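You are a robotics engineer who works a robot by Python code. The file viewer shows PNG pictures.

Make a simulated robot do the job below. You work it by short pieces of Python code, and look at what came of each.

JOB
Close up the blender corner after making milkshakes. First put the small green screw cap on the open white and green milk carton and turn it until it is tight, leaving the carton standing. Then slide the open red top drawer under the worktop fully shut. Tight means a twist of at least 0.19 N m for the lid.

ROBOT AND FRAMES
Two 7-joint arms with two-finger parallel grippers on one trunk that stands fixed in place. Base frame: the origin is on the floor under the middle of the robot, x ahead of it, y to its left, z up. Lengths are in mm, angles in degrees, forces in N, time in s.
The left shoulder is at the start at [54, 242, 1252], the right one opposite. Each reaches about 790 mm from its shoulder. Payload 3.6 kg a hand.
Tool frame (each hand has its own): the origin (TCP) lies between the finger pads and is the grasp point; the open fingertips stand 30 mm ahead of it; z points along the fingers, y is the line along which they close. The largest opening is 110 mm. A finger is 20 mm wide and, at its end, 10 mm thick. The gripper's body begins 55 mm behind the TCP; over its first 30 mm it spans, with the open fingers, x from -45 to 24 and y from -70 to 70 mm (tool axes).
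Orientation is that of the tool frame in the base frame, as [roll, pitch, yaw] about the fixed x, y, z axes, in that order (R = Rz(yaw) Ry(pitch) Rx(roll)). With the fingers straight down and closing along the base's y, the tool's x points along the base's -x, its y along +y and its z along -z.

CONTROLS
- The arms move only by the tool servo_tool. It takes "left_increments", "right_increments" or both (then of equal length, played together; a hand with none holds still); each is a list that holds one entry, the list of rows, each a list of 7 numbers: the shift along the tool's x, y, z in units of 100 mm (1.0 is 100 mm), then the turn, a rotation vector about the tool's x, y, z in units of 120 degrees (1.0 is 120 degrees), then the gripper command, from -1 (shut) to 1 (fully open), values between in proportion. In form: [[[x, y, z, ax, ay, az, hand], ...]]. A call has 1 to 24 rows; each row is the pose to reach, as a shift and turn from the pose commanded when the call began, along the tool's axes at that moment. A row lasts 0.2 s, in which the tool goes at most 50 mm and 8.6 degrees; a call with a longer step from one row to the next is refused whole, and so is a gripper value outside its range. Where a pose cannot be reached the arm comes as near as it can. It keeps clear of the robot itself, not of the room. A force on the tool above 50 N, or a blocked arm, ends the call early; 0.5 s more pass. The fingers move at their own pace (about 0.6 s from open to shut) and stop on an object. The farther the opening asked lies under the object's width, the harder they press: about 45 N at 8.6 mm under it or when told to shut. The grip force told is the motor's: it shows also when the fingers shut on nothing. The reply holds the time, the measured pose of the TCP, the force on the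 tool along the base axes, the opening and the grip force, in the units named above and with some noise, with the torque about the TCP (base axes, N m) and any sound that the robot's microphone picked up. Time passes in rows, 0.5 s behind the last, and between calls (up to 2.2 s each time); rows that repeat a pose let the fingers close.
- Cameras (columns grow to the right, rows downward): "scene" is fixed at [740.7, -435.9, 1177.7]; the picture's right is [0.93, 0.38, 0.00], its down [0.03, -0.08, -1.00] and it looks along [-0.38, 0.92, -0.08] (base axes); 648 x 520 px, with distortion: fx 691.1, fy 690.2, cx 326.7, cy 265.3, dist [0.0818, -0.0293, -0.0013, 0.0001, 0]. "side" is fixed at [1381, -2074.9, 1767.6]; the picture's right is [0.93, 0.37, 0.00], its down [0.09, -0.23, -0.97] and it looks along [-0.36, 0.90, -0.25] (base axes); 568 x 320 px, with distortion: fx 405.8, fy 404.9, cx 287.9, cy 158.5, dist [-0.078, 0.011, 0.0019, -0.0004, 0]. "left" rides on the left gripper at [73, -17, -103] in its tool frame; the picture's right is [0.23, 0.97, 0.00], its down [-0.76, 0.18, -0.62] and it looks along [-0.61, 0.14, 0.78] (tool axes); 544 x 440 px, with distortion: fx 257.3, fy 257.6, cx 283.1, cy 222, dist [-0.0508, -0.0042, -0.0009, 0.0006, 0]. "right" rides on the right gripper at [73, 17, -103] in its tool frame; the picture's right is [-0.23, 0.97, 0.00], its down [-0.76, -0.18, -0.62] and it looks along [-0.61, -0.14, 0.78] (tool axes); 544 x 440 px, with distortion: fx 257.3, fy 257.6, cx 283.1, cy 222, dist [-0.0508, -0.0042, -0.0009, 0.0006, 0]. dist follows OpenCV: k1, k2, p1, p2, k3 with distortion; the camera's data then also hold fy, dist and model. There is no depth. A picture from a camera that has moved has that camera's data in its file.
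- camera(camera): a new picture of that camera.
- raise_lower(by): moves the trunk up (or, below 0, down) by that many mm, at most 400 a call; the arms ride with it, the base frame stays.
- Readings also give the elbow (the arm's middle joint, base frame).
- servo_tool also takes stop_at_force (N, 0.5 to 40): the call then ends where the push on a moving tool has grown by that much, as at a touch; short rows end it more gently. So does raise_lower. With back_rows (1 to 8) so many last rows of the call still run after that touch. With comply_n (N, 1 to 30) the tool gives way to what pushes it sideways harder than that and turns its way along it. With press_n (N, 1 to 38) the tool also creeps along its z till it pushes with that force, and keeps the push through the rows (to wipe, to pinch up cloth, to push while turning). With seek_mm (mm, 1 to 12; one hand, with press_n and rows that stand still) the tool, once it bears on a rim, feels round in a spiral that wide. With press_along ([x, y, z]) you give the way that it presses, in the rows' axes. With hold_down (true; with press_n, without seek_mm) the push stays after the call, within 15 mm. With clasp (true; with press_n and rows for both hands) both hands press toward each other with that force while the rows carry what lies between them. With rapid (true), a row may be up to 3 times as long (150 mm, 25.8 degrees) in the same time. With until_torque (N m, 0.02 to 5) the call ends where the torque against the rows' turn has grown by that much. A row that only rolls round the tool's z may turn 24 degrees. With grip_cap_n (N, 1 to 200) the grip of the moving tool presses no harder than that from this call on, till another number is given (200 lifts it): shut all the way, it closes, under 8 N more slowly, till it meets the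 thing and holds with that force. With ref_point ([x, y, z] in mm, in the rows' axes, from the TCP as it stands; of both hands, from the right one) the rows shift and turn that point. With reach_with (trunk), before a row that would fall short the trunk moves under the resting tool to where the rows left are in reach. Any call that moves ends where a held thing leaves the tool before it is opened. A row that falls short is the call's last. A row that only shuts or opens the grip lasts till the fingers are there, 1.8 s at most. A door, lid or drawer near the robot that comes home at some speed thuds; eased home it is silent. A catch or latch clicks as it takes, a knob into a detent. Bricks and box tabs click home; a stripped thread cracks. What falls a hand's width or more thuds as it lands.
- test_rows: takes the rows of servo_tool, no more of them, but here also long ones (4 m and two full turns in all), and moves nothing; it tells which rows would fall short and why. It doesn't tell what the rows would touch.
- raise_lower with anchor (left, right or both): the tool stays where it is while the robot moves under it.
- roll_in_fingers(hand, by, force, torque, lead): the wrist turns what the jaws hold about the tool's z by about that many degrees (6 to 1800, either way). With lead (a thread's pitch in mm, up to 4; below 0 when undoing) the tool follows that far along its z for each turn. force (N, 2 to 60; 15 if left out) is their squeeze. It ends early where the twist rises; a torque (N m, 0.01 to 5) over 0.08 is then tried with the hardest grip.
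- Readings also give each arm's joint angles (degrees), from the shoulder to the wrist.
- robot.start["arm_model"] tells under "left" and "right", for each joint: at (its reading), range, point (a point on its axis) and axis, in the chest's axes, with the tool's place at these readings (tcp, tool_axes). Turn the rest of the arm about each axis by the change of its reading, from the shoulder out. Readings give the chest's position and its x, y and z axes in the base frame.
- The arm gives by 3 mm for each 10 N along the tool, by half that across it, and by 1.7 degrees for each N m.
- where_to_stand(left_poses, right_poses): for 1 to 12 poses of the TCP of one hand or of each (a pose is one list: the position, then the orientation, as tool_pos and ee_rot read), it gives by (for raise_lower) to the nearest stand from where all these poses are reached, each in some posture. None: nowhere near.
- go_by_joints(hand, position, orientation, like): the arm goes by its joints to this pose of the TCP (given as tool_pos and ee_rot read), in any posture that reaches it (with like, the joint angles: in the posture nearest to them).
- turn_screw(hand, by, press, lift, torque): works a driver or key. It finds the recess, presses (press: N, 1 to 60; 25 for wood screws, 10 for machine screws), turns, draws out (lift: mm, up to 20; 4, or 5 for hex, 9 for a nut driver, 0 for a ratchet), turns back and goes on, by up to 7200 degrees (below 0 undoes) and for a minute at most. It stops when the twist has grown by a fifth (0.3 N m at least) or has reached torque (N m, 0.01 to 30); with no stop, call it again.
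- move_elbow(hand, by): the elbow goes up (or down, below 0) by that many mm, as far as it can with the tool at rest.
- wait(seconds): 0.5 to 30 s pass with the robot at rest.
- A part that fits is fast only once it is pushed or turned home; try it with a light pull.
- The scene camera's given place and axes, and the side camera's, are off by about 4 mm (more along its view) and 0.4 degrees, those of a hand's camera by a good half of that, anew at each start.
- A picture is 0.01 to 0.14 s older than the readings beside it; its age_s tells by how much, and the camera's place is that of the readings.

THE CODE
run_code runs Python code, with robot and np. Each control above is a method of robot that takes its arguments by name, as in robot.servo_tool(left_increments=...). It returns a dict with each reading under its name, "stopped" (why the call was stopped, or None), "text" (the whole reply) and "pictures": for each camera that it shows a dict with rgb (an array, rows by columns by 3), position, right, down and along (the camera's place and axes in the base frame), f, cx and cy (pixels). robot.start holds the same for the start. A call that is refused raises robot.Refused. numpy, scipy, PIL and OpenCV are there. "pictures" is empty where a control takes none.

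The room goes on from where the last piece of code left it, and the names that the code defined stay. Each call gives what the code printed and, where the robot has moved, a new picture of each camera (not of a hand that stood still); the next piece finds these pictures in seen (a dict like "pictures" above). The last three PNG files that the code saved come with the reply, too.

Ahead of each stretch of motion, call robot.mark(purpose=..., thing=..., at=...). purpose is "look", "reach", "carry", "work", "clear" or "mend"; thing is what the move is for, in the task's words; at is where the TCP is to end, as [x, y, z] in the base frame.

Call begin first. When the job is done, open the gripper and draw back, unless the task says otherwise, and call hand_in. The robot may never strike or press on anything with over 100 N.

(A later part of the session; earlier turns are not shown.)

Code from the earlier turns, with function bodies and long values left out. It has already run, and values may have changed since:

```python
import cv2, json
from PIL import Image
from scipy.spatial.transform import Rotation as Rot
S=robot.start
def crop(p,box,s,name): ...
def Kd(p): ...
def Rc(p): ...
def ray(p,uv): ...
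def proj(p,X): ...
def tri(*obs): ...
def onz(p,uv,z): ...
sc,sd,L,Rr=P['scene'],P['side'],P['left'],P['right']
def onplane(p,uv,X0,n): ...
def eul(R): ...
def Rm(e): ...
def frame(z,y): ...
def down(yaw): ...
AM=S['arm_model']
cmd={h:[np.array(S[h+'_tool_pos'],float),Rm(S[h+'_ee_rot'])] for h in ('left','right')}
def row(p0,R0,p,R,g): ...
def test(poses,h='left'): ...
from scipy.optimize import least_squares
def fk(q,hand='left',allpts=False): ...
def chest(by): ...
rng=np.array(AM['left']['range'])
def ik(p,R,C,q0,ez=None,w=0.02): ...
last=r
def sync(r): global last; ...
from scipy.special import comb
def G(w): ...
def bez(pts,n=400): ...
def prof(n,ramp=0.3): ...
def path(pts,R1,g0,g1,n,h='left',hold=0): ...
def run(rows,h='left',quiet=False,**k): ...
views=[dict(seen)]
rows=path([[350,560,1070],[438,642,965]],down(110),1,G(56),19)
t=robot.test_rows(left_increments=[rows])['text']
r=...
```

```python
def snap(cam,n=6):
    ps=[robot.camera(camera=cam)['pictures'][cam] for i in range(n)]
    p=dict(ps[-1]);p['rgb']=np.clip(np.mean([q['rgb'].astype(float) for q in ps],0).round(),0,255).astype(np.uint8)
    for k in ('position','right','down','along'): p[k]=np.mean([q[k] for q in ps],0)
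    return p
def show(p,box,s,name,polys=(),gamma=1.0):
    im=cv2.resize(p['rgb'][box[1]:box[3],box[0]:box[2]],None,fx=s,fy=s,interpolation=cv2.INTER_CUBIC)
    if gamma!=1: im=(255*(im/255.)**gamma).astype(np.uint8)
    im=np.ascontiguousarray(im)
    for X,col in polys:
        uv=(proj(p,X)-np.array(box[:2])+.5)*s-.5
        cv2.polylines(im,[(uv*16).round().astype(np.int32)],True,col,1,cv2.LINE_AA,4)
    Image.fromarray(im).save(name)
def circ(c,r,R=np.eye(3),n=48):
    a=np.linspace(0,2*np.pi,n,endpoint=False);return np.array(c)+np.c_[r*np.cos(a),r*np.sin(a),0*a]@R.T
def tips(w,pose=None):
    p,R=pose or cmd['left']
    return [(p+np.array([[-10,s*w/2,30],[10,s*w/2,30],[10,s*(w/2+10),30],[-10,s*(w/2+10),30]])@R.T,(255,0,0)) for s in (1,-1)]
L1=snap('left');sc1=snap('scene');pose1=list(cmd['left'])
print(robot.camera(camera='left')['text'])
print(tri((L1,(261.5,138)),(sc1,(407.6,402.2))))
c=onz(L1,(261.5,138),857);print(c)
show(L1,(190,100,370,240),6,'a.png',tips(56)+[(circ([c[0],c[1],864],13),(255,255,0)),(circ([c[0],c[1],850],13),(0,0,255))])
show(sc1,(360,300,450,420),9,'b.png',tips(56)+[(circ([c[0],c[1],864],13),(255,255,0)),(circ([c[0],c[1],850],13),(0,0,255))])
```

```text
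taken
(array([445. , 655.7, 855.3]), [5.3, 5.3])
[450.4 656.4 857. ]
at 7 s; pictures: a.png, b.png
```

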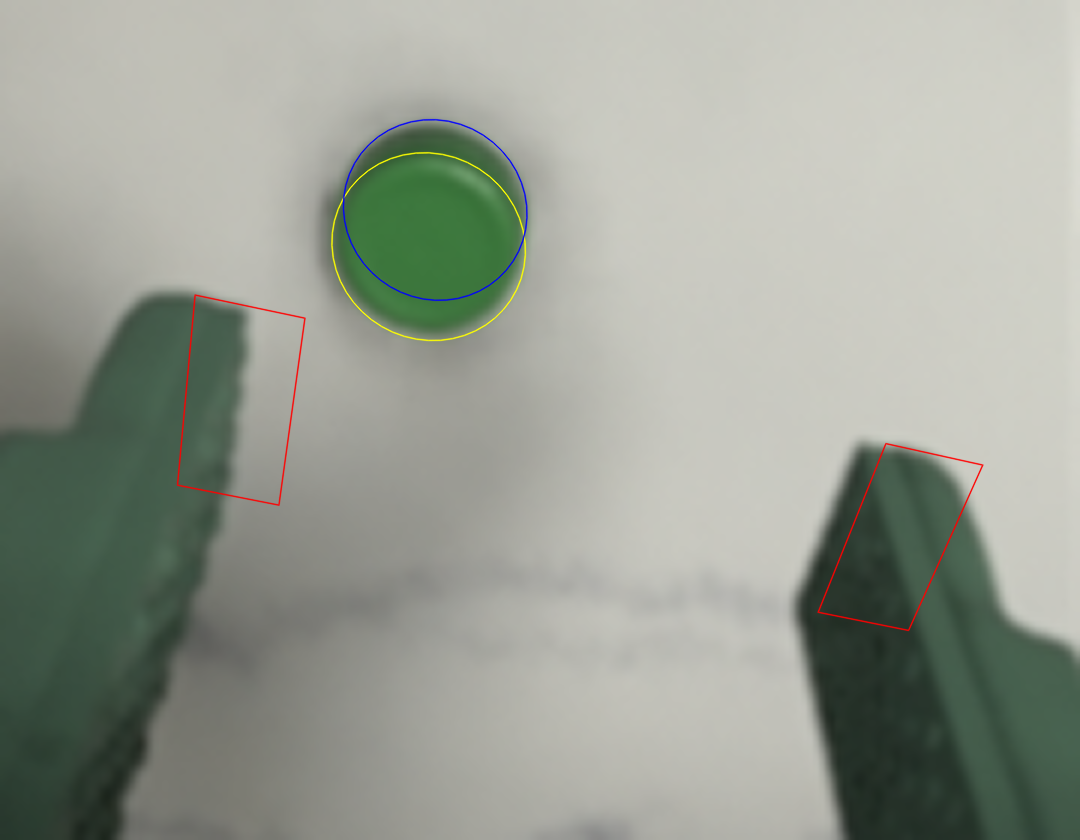

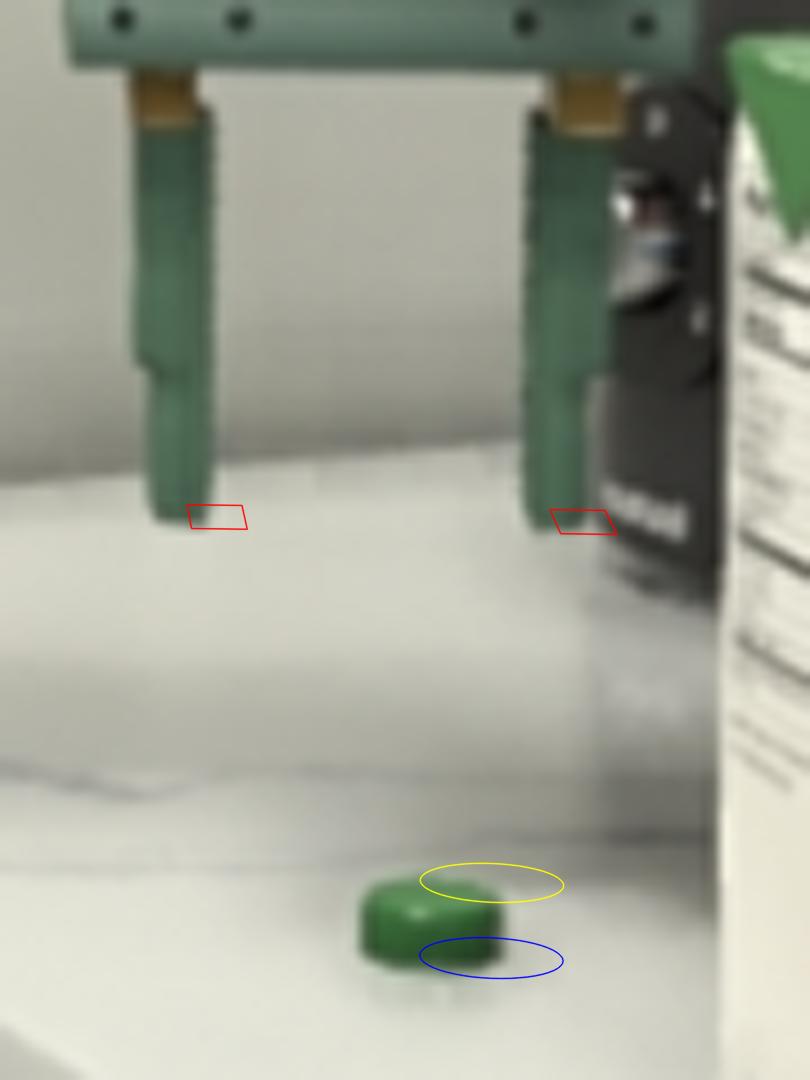

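```python
pose0=[np.array(S['left_tool_pos']),Rm(S['left_ee_rot'])]
show(L,(140,120,420,240),4,'a.png',tips(110,pose0))
for p,po in ((L,pose0),(L1,pose1)):
    print((po[1].T@(p['position']-po[0])).round(2),(po[1].T@Rc(p)).T.round(4))
show(sc1,(80,200,240,290),6,'b.png',tips(110,cmd['right']))
show(sc,(170,130,270,200),9,'c.png',tips(110,pose0))
print(cmd['right'])
```

```text
[  72.09  -16.13 -103.93] [[ 2.291e-01  9.734e-01  9.000e-04]
 [-7.617e-01  1.799e-01 -6.225e-01]
 [-6.061e-01  1.420e-01  7.826e-01]]
[  71.34  -18.16 -103.06] [[ 2.268e-01  9.739e-01  8.000e-04]
 [-7.618e-01  1.778e-01 -6.229e-01]
 [-6.068e-01  1.406e-01  7.823e-01]]
[array([ 411.5,   33.8, 1163. ]), array([[-9.99998477e-01, -1.74532837e-03,  2.13741080e-19],
       [-1.74532837e-03,  9.99998477e-01, -1.22464493e-16],
       [-1.20370622e-35, -1.22464680e-16, -1.00000000e+00]])]
at 7 s; pictures: a.png, b.png, c.png
```

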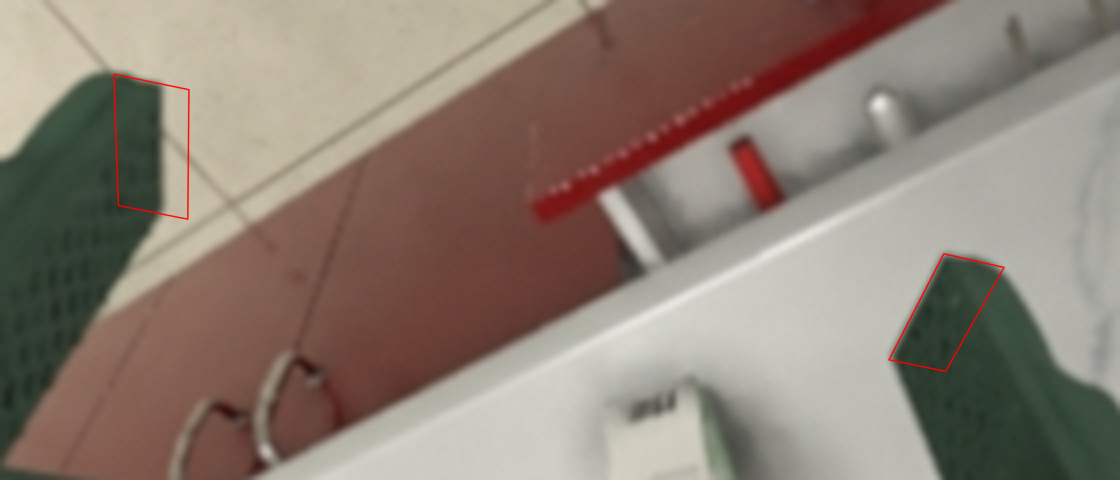

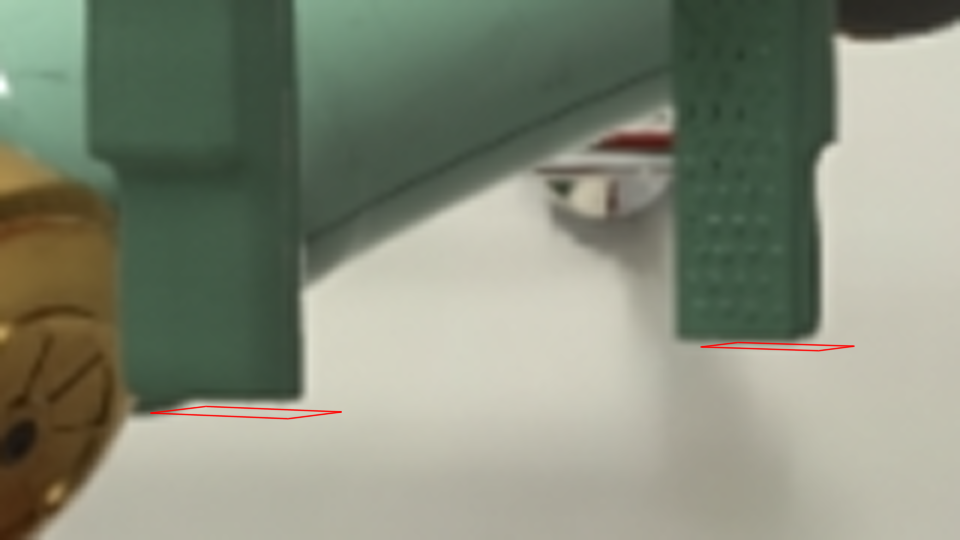

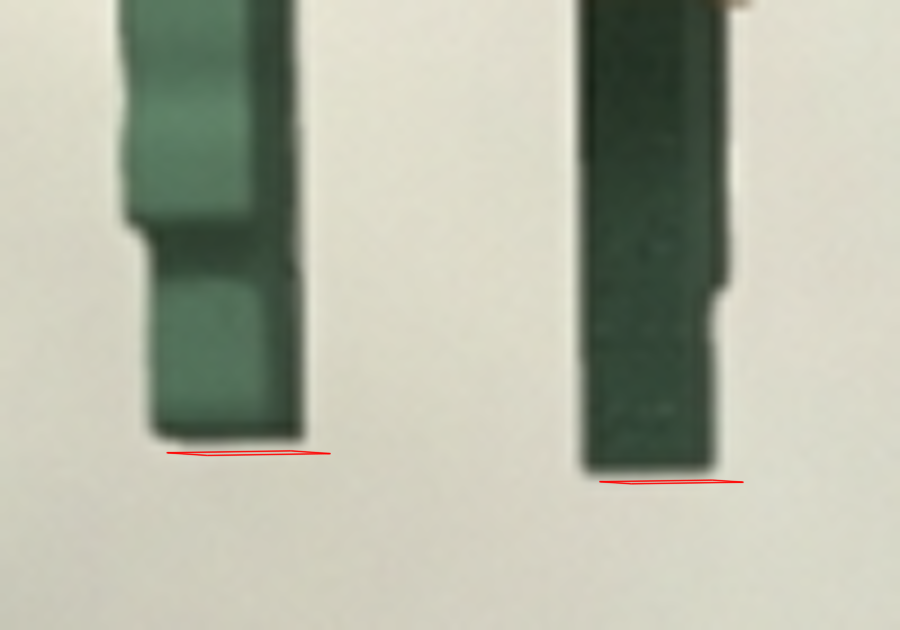

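```python
ps=[robot.camera(camera='left')['pictures']['left'] for i in range(8)]
print(np.array([p['position'] for p in ps]));print(np.array([p['along'] for p in ps]))
L0b=views[0]['left']
po=[np.array([291.5, 374.6, 1091.5]),Rm([179.8,-5,179.9])]
print((po[1].T@(L0b['position']-po[0])).round(2),(po[1].T@Rc(L0b)).T.round(4))
print(seen['left']['position'])
```

```text
[[ 478.4  581.7 1066.1]
 [ 478.4  581.7 1066.1]
 [ 478.4  581.7 1066.1]
 [ 478.4  581.7 1066.1]
 [ 478.4  581.7 1066.1]
 [ 478.4  581.7 1066.1]
 [ 478.4  581.7 1066.1]
 [ 478.4  581.7 1066.1]]
[[-0.3422  0.5212 -0.7818]
 [-0.3422  0.5212 -0.7818]
 [-0.3422  0.5212 -0.7818]
 [-0.3422  0.5212 -0.7818]
 [-0.3422  0.5212 -0.7818]
 [-0.3422  0.5212 -0.7818]
 [-0.3422  0.5212 -0.7818]
 [-0.3422  0.5212 -0.7818]]
[  71.6   -16.25 -102.81] [[ 2.292e-01  9.733e-01 -6.000e-04]
 [-7.634e-01  1.793e-01 -6.206e-01]
 [-6.039e-01  1.427e-01  7.841e-01]]
[ 478.4  581.7 1066.1]
at 7 s; pictures: none, as the robot has not moved
```

```python
MR=np.array([[0.2277,0.9737,0],[-0.7620,0.1782,-0.6226],[-0.6062,0.1418,0.7826]]).T
u,_,vt=np.linalg.svd(MR);MR=u@vt;Mt=np.array([73,-17,-103.])
def orth(R): u,_,vt=np.linalg.svd(R);return u@vt
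def toolpose(p):
    R=orth(Rc(p))@MR.T;return [np.array(p['position'])-R@Mt,R]
def corr(p,x):
    q=dict(p);R=orth(Rc(p));q['position']=np.array(p['position'])+R@x[:3];R=R@Rot.from_rotvec(np.radians(x[3:6])).as_matrix()
    q['right'],q['down'],q['along']=R.T;return q
def Z(box,s,U): return np.array(box)+(np.array(U)+.5)/s-.5
def greencent(p,box,th):
    a=p['rgb'][box[1]:box[3],box[0]:box[2]].astype(float);a=cv2.resize(a,None,fx=8,fy=8,interpolation=cv2.INTER_CUBIC)
    m=(a[...,0]<th).astype(np.uint8);c=max(cv2.findContours(m,0,1)[0],key=cv2.contourArea);c=cv2.convexHull(c);M=cv2.moments(c)
    return Z(box[:2],8,(M['m10']/M['m00'],M['m01']/M['m00'])),np.array(cv2.boundingRect(c)[2:])/8
cL,sL=greencent(L1,(240,115,285,162),110);cS,sS=greencent(sc1,(395,392,422,412),135);print(cL,sL,cS,sS)
T1=toolpose(L1);T0=toolpose(L);print(T1[0],eul(T1[1]),T0[0],eul(T0[1]))
TR=[np.array([411.2,33.5,1162.]),cmd['right'][1]]
def W(T,v): return T[0]+T[1]@np.array(v,float)
def base_res(x):
    h,s,d,dz=x[:6],x[6:12],x[12],x[13]
    r=[*(h[:3]/2.3),*(h[3:]/.25),*(s[:3]/[4,4,8]),*(s[3:]/.4),(d-1)/1.,dz/.5]
    for p,T,w,box,sc_,obs in ((L1,T1,56,(190,100),6,[(10,1,860,441),(-10,1,797,603),(10,-1,248,311)]),(L,T0,110,(140,120),4,[(10,1,944,256),(-10,1,893,360),(10,-1,161,86),(-10,-1,161,213)])):
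        for a,b,U,V in obs: r+=list((proj(corr(p,h),W(T,[a,b*(w/2+d),30+dz]))[0]-Z(box,sc_,(U,V)))/.6)
    q=corr(sc,s)
    for T,box,sc_,obs,sg in ((TR,(80,200),6,[(-10,-1,301,400),(10,1,676,338)],1.2),(T0,(170,130),9,[(-10,-1,304,440),(10,1,583,472)],.5)):
        for a,b,U,V in obs: r+=list((proj(q,W(T,[a,b*(55+d),30+dz]))[0]-Z(box,sc_,(U,V)))/sg)
    r.append((proj(q,W(T1,[0,0,18]))[0,0]-Z((360,300),9,(369,450))[0])/.3)
    r.append((proj(q,W(T1,[10,0,30+dz]))[0,1]-Z((360,300),9,(369,527))[1])/.4)
    return r
def f(x):
    r=base_res(x);c=x[14:17]
    r+=list((proj(corr(L1,x[:6]),c)[0]-cL)/.6)+list((proj(corr(sc,x[6:12]),c)[0]-cS)/.3)
    return r
s=least_squares(f,np.r_[np.zeros(14),445,655,856]);X=s.x;print(X.round(2));print(s.fun.round(1));print(np.sqrt(np.diag(np.linalg.inv(s.jac.T@s.jac))).round(2))
c=X[14:17]
show(corr(L1,X[:6]),(190,100,370,240),6,'a.png',tips(56,T1)+[(circ(c+[0,0,6],12.5),(255,255,0)),(circ(c-[0,0,6],12.5),(0,0,255))])
show(corr(sc1,X[6:12]),(360,300,450,420),9,'b.png',tips(56,T1)+[(circ(c+[0,0,6],12.5),(255,255,0)),(circ(c-[0,0,6],12.5),(0,0,255))])
```

```text
[260.7645433  137.86831769] [32.75  34.875] [407.61036636 402.41301657] [16.125 11.   ]
[437.23119948 644.48333685 963.19041601] [ 1.79840209e+02  3.34255460e-02 -7.00582888e+01] [ 259.89714636  374.98388652 1242.32088579] [-1.79947031e+02  1.07039780e-01  1.79983652e+02]
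[ 1.7400e+00  1.2100e+00  1.1100e+00 -1.3000e-01  1.4000e-01  4.0000e-02
  2.9200e+00  2.4900e+00 -4.1200e+00  1.2000e-01  1.6000e-01 -2.9000e-01
  1.5600e+00 -4.0000e-02  4.4724e+02  6.5785e+02  8.5482e+02]
[ 0.8  0.5  0.5 -0.5  0.6  0.2  0.7  0.6 -0.5  0.3  0.4 -0.7  0.6 -0.1
  0.5  0.3 -0.5  2.1 -0.9 -0.5  0.6 -1.5 -1.1 -0.4  0.3 -0.8  0.7  0.9
  0.1  0.3  0.2  0.3 -0.1 -0.4 -0.  -0.1 -0.7  0.1  0.7  0.2  0.7  0. ]
[0.65 0.71 1.01 0.24 0.22 0.14 1.89 1.57 2.19 0.09 0.11 0.12 0.31 0.49
 0.51 0.8  1.14]
at 7 s; pictures: a.png, b.png
```

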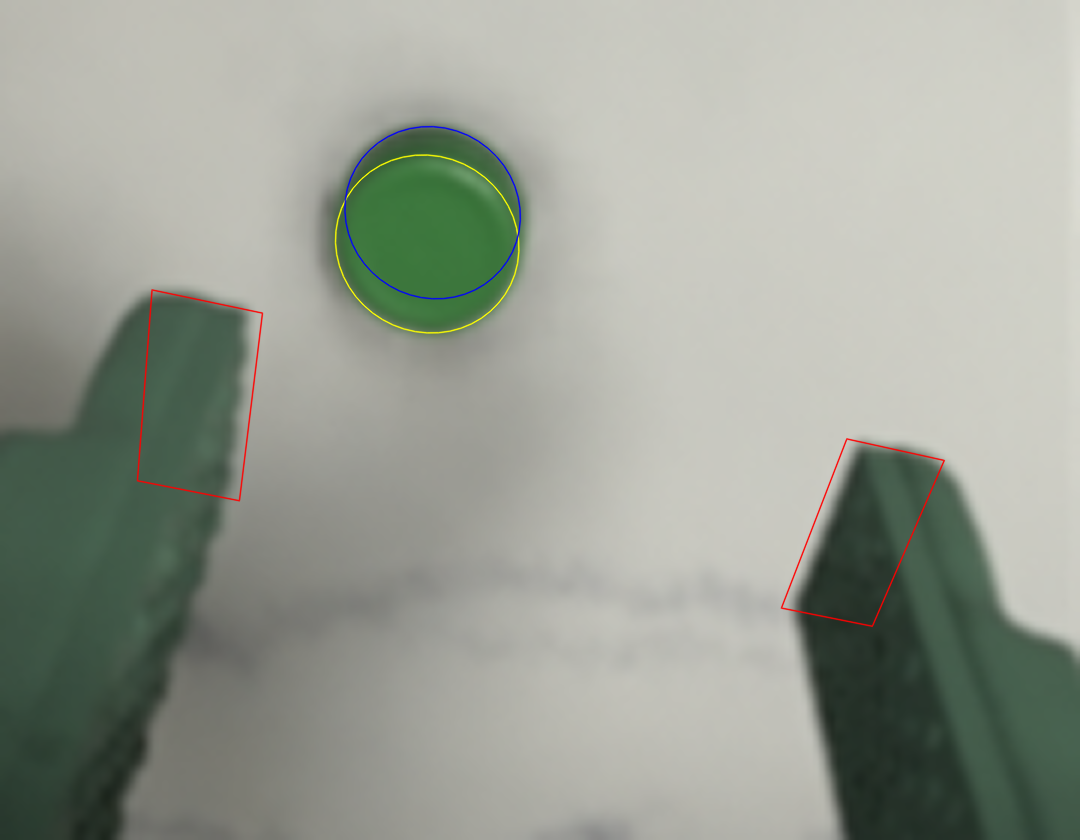

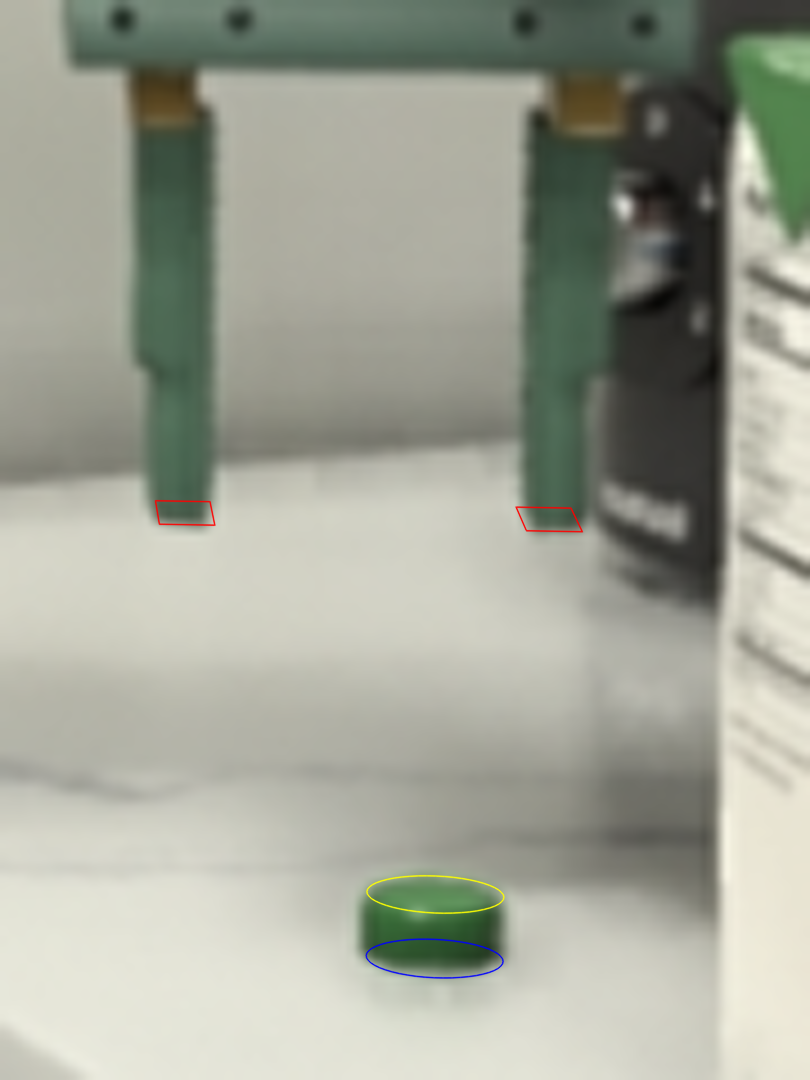

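```python
def sync(r):
    global last
    last=r
    if 'right_tool_pos' in r: cmd['right']=[np.array(r['right_tool_pos'],float),Rm(r['right_ee_rot'])]
    cmd['left']=toolpose(robot.camera(camera='left')['pictures']['left'])
cmd['left']=T1
robot.mark(purpose="reach",thing="small green screw cap",at=[447.2,657.9,882.5])
r=run(path([[447.2,657.9,930],[447.2,657.9,882.5]],down(110),G(56),G(42),7))
L2=snap('left');sc2=snap('scene');T2=toolpose(L2);print(T2[0],eul(T2[1]))
show(corr(L2,X[:6]),(190,100,370,240),6,'a.png',tips(42,T2)+[(circ(c+[0,0,6],13),(255,255,0)),(circ(c-[0,0,5],13),(0,0,255))])
show(corr(sc2,X[6:12]),(370,350,450,420),12,'b.png',tips(42,T2)+[(circ(c+[0,0,6],13),(255,255,0)),(circ(c-[0,0,5],13),(0,0,255))])
```

```text
t: 8.4
left_tool_pos: [448.7, 655.7, 881.9]
left_ee_rot: [179.7, -0.1, -70.0]
left_force: [-1.2, 1.0, 0.2]
left_moment: [0.0, 0.02, -0.01]
left_gripper_width: 42.4
left_finger_force: 0.1
left_joint angles: [-38.4, 112.7, 13.8, 61.2, 146.0, -77.6, 108.3]
left_elbow: [213.4, 527.4, 1176.2]
left joints allow a turn about the tool's z of: [290.0, -70.0]
trunk travel left (down, up): [-237.0, 526.0]
chest position: [77.1, 0.8, 1123.2]
chest axes: [[0.9774, -0.0001, -0.2116], [0.0, 1.0, -0.0003], [0.2116, 0.0003, 0.9774]]
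[447.74981325 656.00138511 882.35230145] [ 1.79703326e+02 -2.91322690e-02 -7.00687680e+01]
at 8 s; pictures: scene, left, side, a.png, b.png
```

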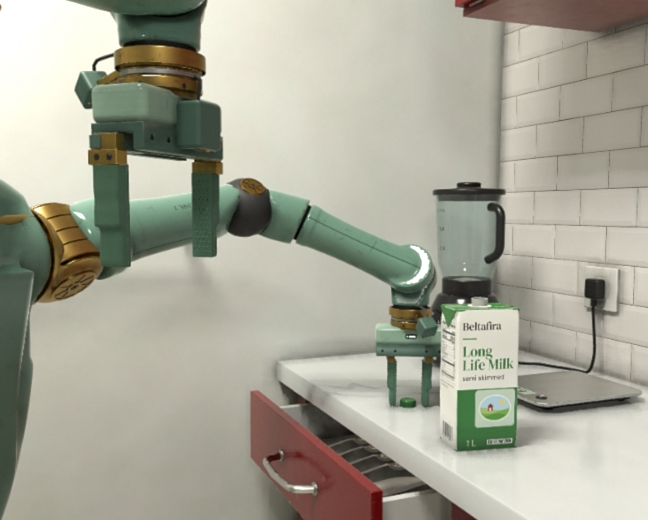

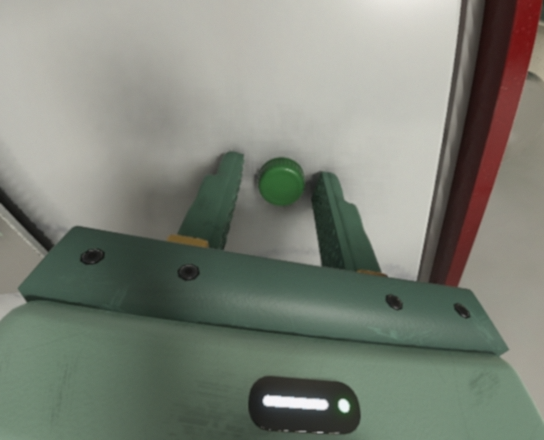

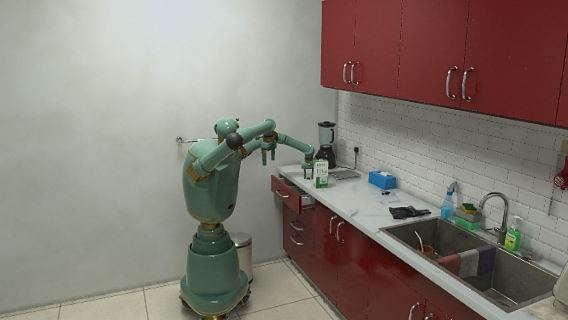

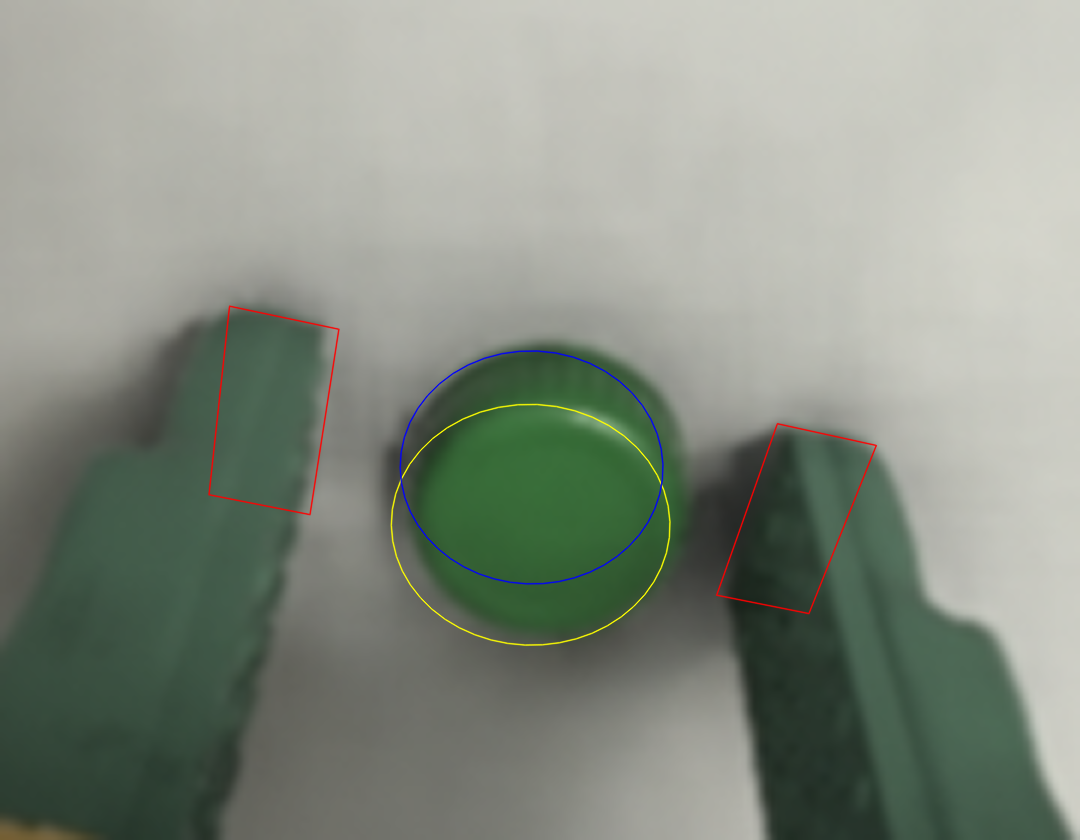

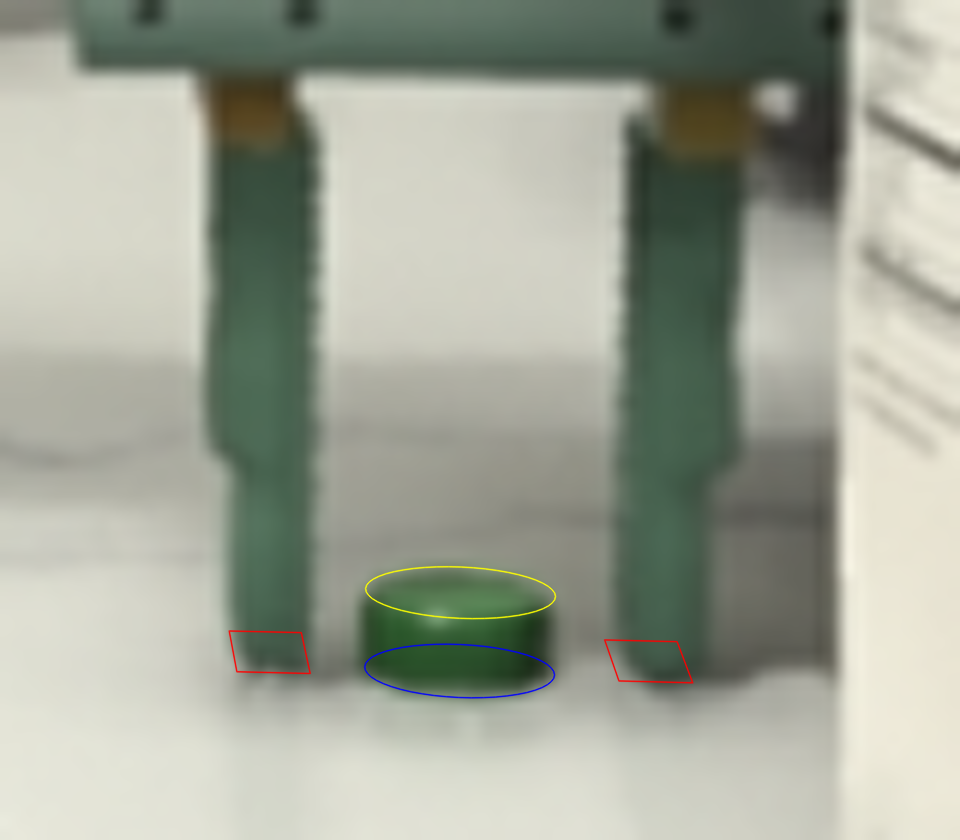

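```python
def toolcam(p,h=None):
    q=dict(p);q['position']=Mt;q['right'],q['down'],q['along']=MR.T;return corr(q,X[:6] if h is None else h)
ct=onz(toolcam(L2),Z((190,100),6,(548,486)),26.8);print(ct)
robot.mark(purpose="reach",thing="small green screw cap",at=[float(v) for v in W(T2,[ct[0],ct[1],0.3])])
d=[float(ct[0])/100,float(ct[1])*0.8/100,0.003,0,0,0]
r=run([d+[G(35)],d+[G(28)],d+[G(20)],d+[-1]])
L3=snap('left');sc3=snap('scene');T3=toolpose(L3);print(T3[0],eul(T3[1]))
I=[np.zeros(3),np.eye(3)]
show(toolcam(L3),(220,130,340,230),9,'a.png',tips(r['left_gripper_width'],I)+[(circ([0,0,21],13),(255,255,0)),(circ([0,0,32],13),(0,0,255))])
q=corr(sc3,X[6:12])
show(q,(370,350,450,420),12,'b.png')
cb=[onz(q,Z((380,270),5,U),850) for U in [(301,843),(386,905),(679,887)]];print(cb)
show(corr(sc1,X[6:12]),(435,285,525,335),12,'c.png')
```

```text
[ 0.2  0.9 26.8]
t: 10.4
left_tool_pos: [447.7, 656.2, 881.5]
left_ee_rot: [179.7, -0.1, -69.9]
left_force: [0.5, 0.4, 0.9]
left_mean force: [-0.01, 0.11, -0.03]
left_moment: [0.0, -0.01, -0.01]
left_gripper_width: 25.7
left_finger_force: 43.9
left_joint angles: [-38.6, 112.8, 13.8, 61.2, 146.1, -77.5, 108.3]
left_elbow: [210.1, 527.8, 1180.2]
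left joints allow a turn about the tool's z of: [290.0, -70.0]
trunk travel left (down, up): [-237.0, 526.0]
chest position: [76.9, 0.7, 1123.3]
chest axes: [[0.9774, -0.0001, -0.2113], [0.0, 1.0, -0.0002], [0.2113, 0.0002, 0.9774]]
[446.73890524 655.22652563 882.53218785] [ 1.79560898e+02 -8.78885996e-04 -7.00200685e+01]
[array([532.9, 516.5, 850. ]), array([565.1, 476. , 850. ]), array([635.6, 523.1, 850. ])]
at 10 s; pictures: scene, left, side, a.png, b.png, c.png
```

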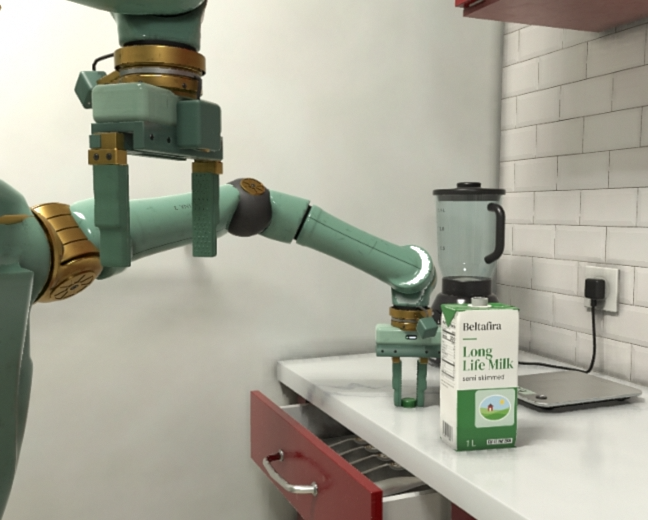

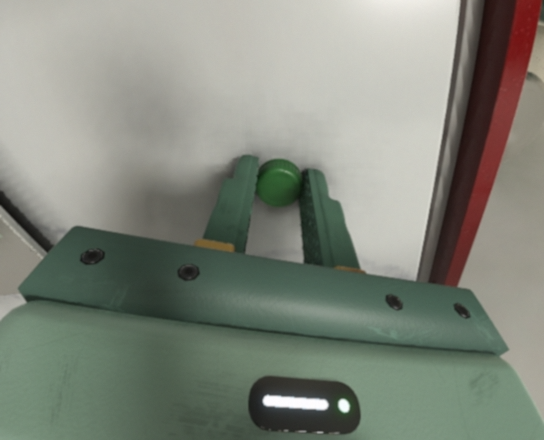

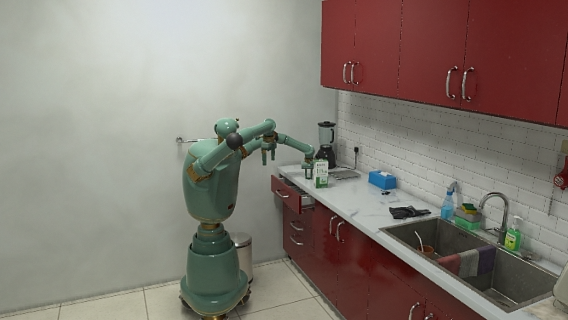

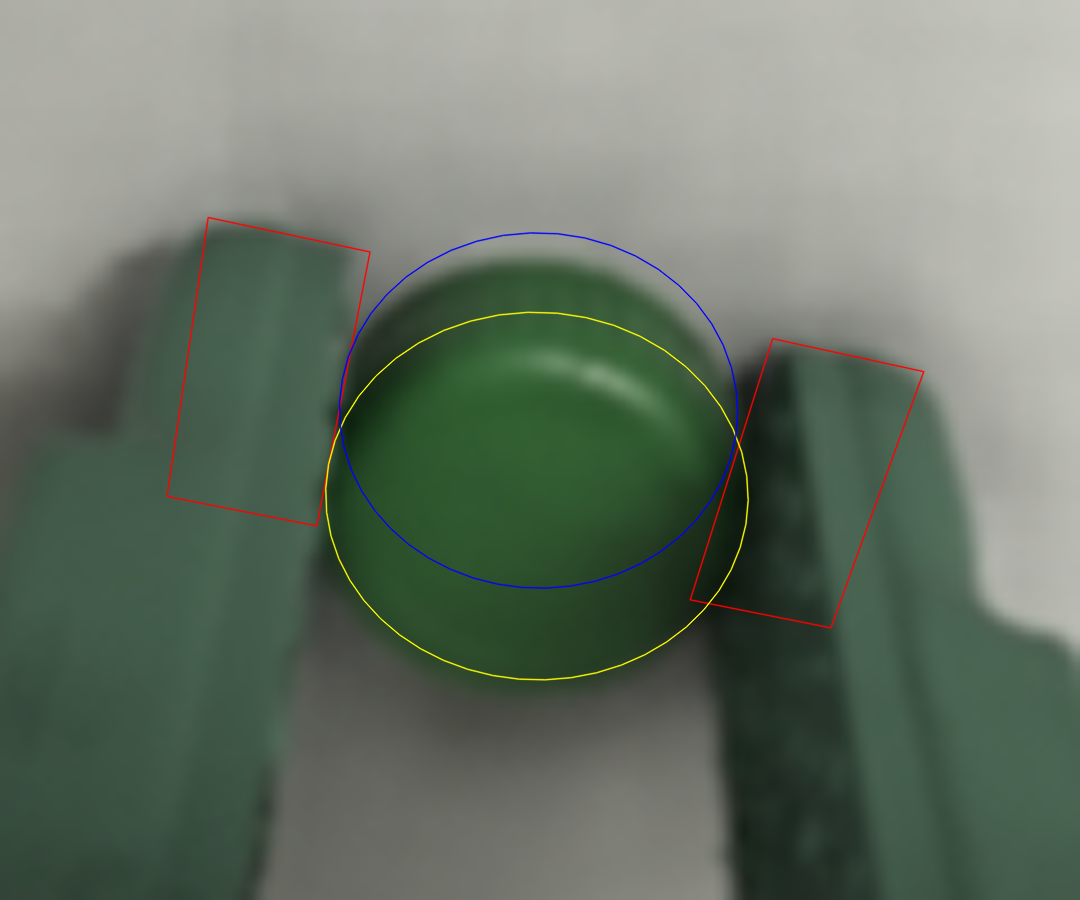

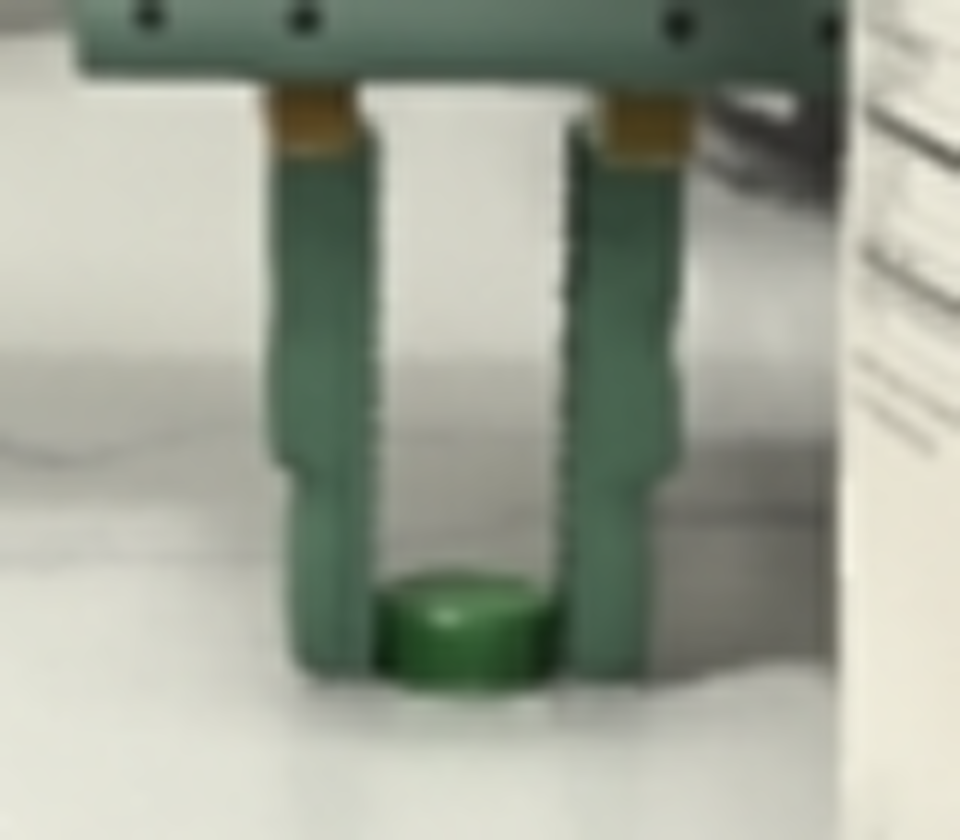

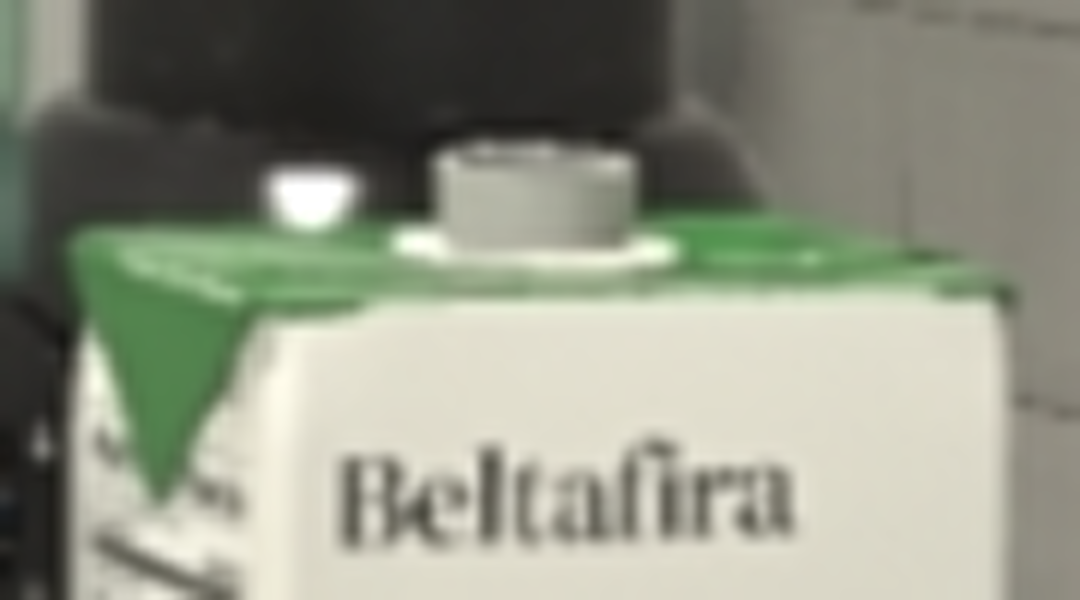

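```python
robot.mark(purpose="carry",thing="small green screw cap onto the milk carton",at=[584,520,1078])
rows=path([[447,656,1040],[490,620,1135],[578.5,535,1112]],down(110),-1,-1,15)
t=robot.test_rows(left_increments=[rows])['text'];print(t)
if 'every row' in t:
    r=run(rows)
    L4=snap('left');sc4=snap('scene');T4=toolpose(L4);print(T4[0],eul(T4[1]))
    show(L4,(170,60,370,230),5,'a.png')
    show(sc4,(435,250,525,335),11,'b.png')
```

```text
every row is in reach
t: 13.9
left_tool_pos: [576.4, 533.9, 1112.3]
left_ee_rot: [-179.7, -0.1, -69.9]
left_force: [0.3, 0.3, 0.2]
left_moment: [-0.03, -0.01, -0.01]
left_gripper_width: 25.7
left_finger_force: 44.5
left_joint angles: [-46.1, 136.3, 54.5, 34.4, 157.6, -126.6, 141.0]
left_elbow: [309.9, 440.4, 1230.2]
left joints allow a turn about the tool's z of: [340.0, -30.0]
trunk travel left (down, up): [-237.0, 526.0]
chest position: [75.6, 0.7, 1124.2]
chest axes: [[0.9778, 0.0, -0.2098], [0.0, 1.0, -0.0003], [0.2098, 0.0003, 0.9778]]
[ 576.87860511  534.61898235 1112.35543555] [-1.79673677e+02 -1.17440701e-01 -6.99059713e+01]
at 14 s; pictures: scene, left, side, a.png, b.png
```

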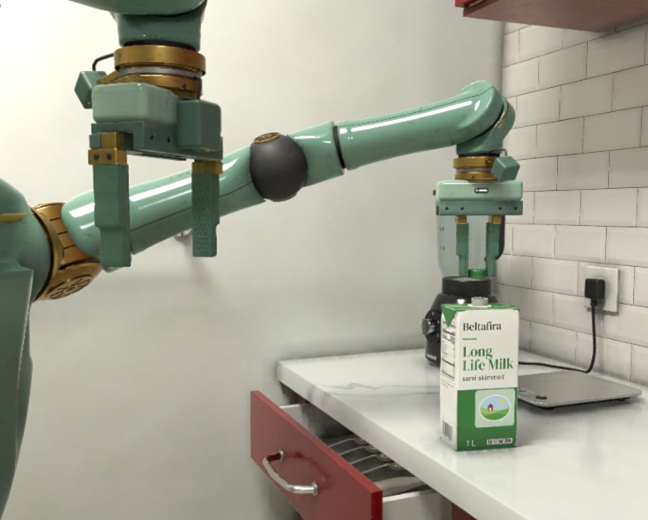

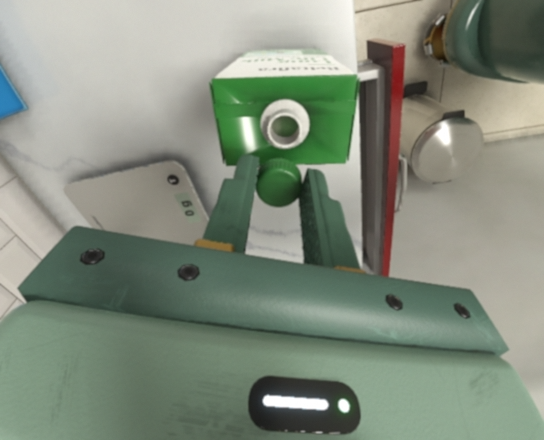

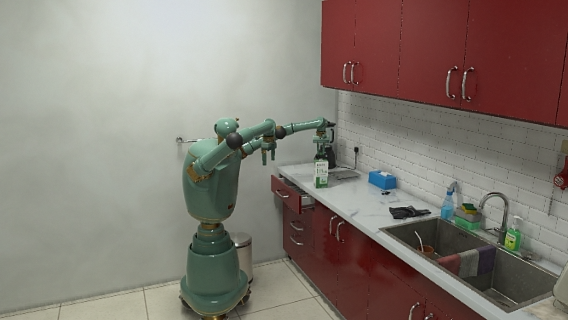

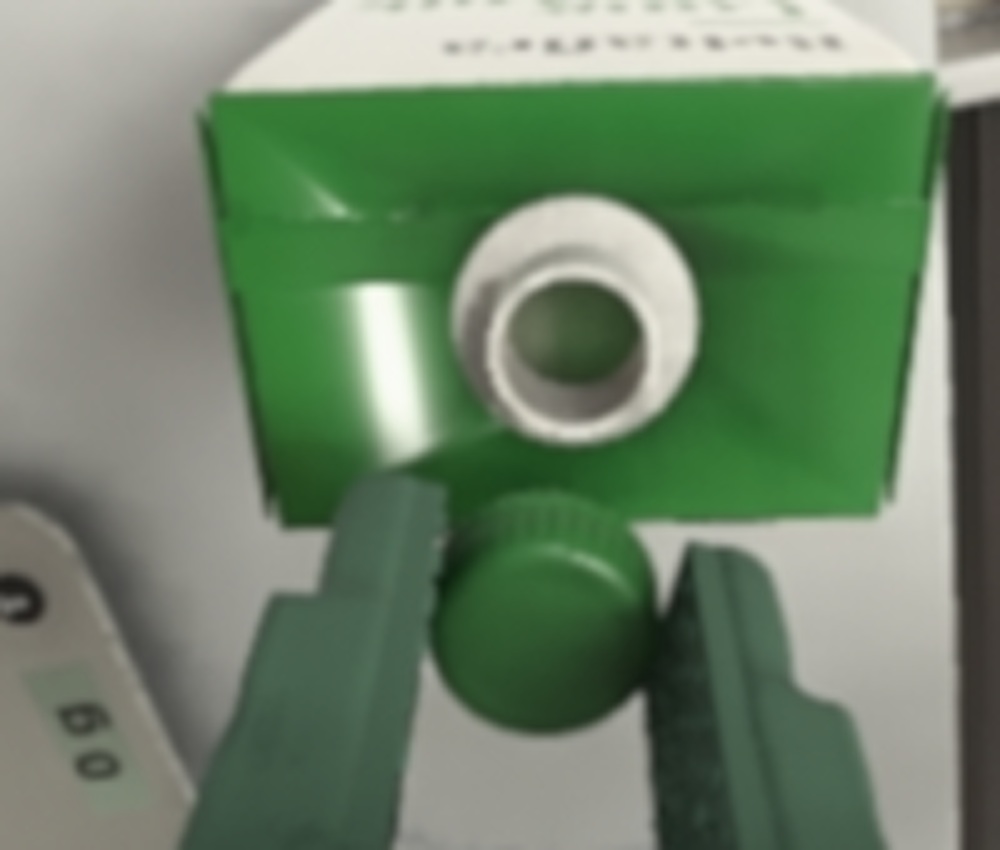

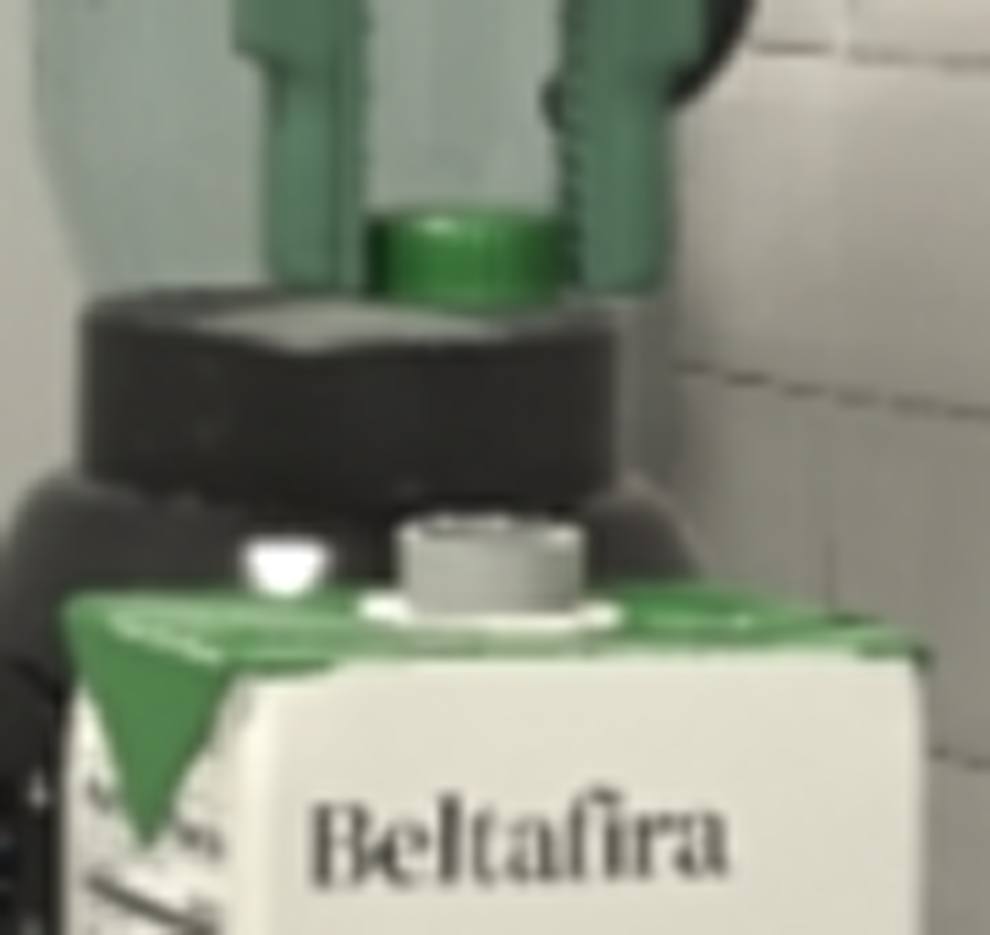

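```python
Lq=corr(L4,X[:6]);Sq=corr(sc4,X[6:12])
nk,e=tri((Lq,Z((170,60),5,(573,354))),(Sq,Z((435,250),11,(491.5,526))));print(nk,e)
cp,e=tri((Lq,Z((170,60),5,(545,616))),(Sq,Z((435,250),11,(466,258))));print(cp,e,T4[1].T@(cp-T4[0]))
print(nk-cp)
ov=[(circ(nk,11.6),(255,0,0)),(circ(nk-[0,0,11],16.5),(0,0,255)),(circ(cp+[0,0,4.5],13),(255,255,0)),(circ(cp-[0,0,5.5],13),(255,0,255))]
show(Lq,(235,85,335,215),8,'a.png',ov);show(Sq,(455,258,505,315),18,'b.png',ov)
top=[onz(Lq,Z((170,60),5,U),1040) for U in [(208,95),(935,73),(880,516),(280,526)]];print(top,np.mean(top,0))
print(np.degrees(np.arctan2(*(top[0]-top[1])[1::-1])))
print(onz(Lq,Z((170,60),5,(573,354)),nk[2])-onz(Lq,Z((170,60),5,(545,616)),cp[2]))
```

```text
[ 584.3  517.9 1054.3] [0.4, 0.4]
[ 576.9  535.7 1086.3] [0.1, 0.1] [-1.06127008 -0.24309888 26.0551221 ]
[  7.4 -17.8 -32. ]
[array([ 637.2,  519.7, 1040. ]), array([ 564.4,  468.9, 1040. ]), array([ 530.9,  516.9, 1040. ]), array([ 604.3,  567.2, 1040. ])] [ 584.2    518.175 1040.   ]
34.90741962583982
[  7.9 -17.8 -32. ]
at 14 s; pictures: a.png, b.png
```

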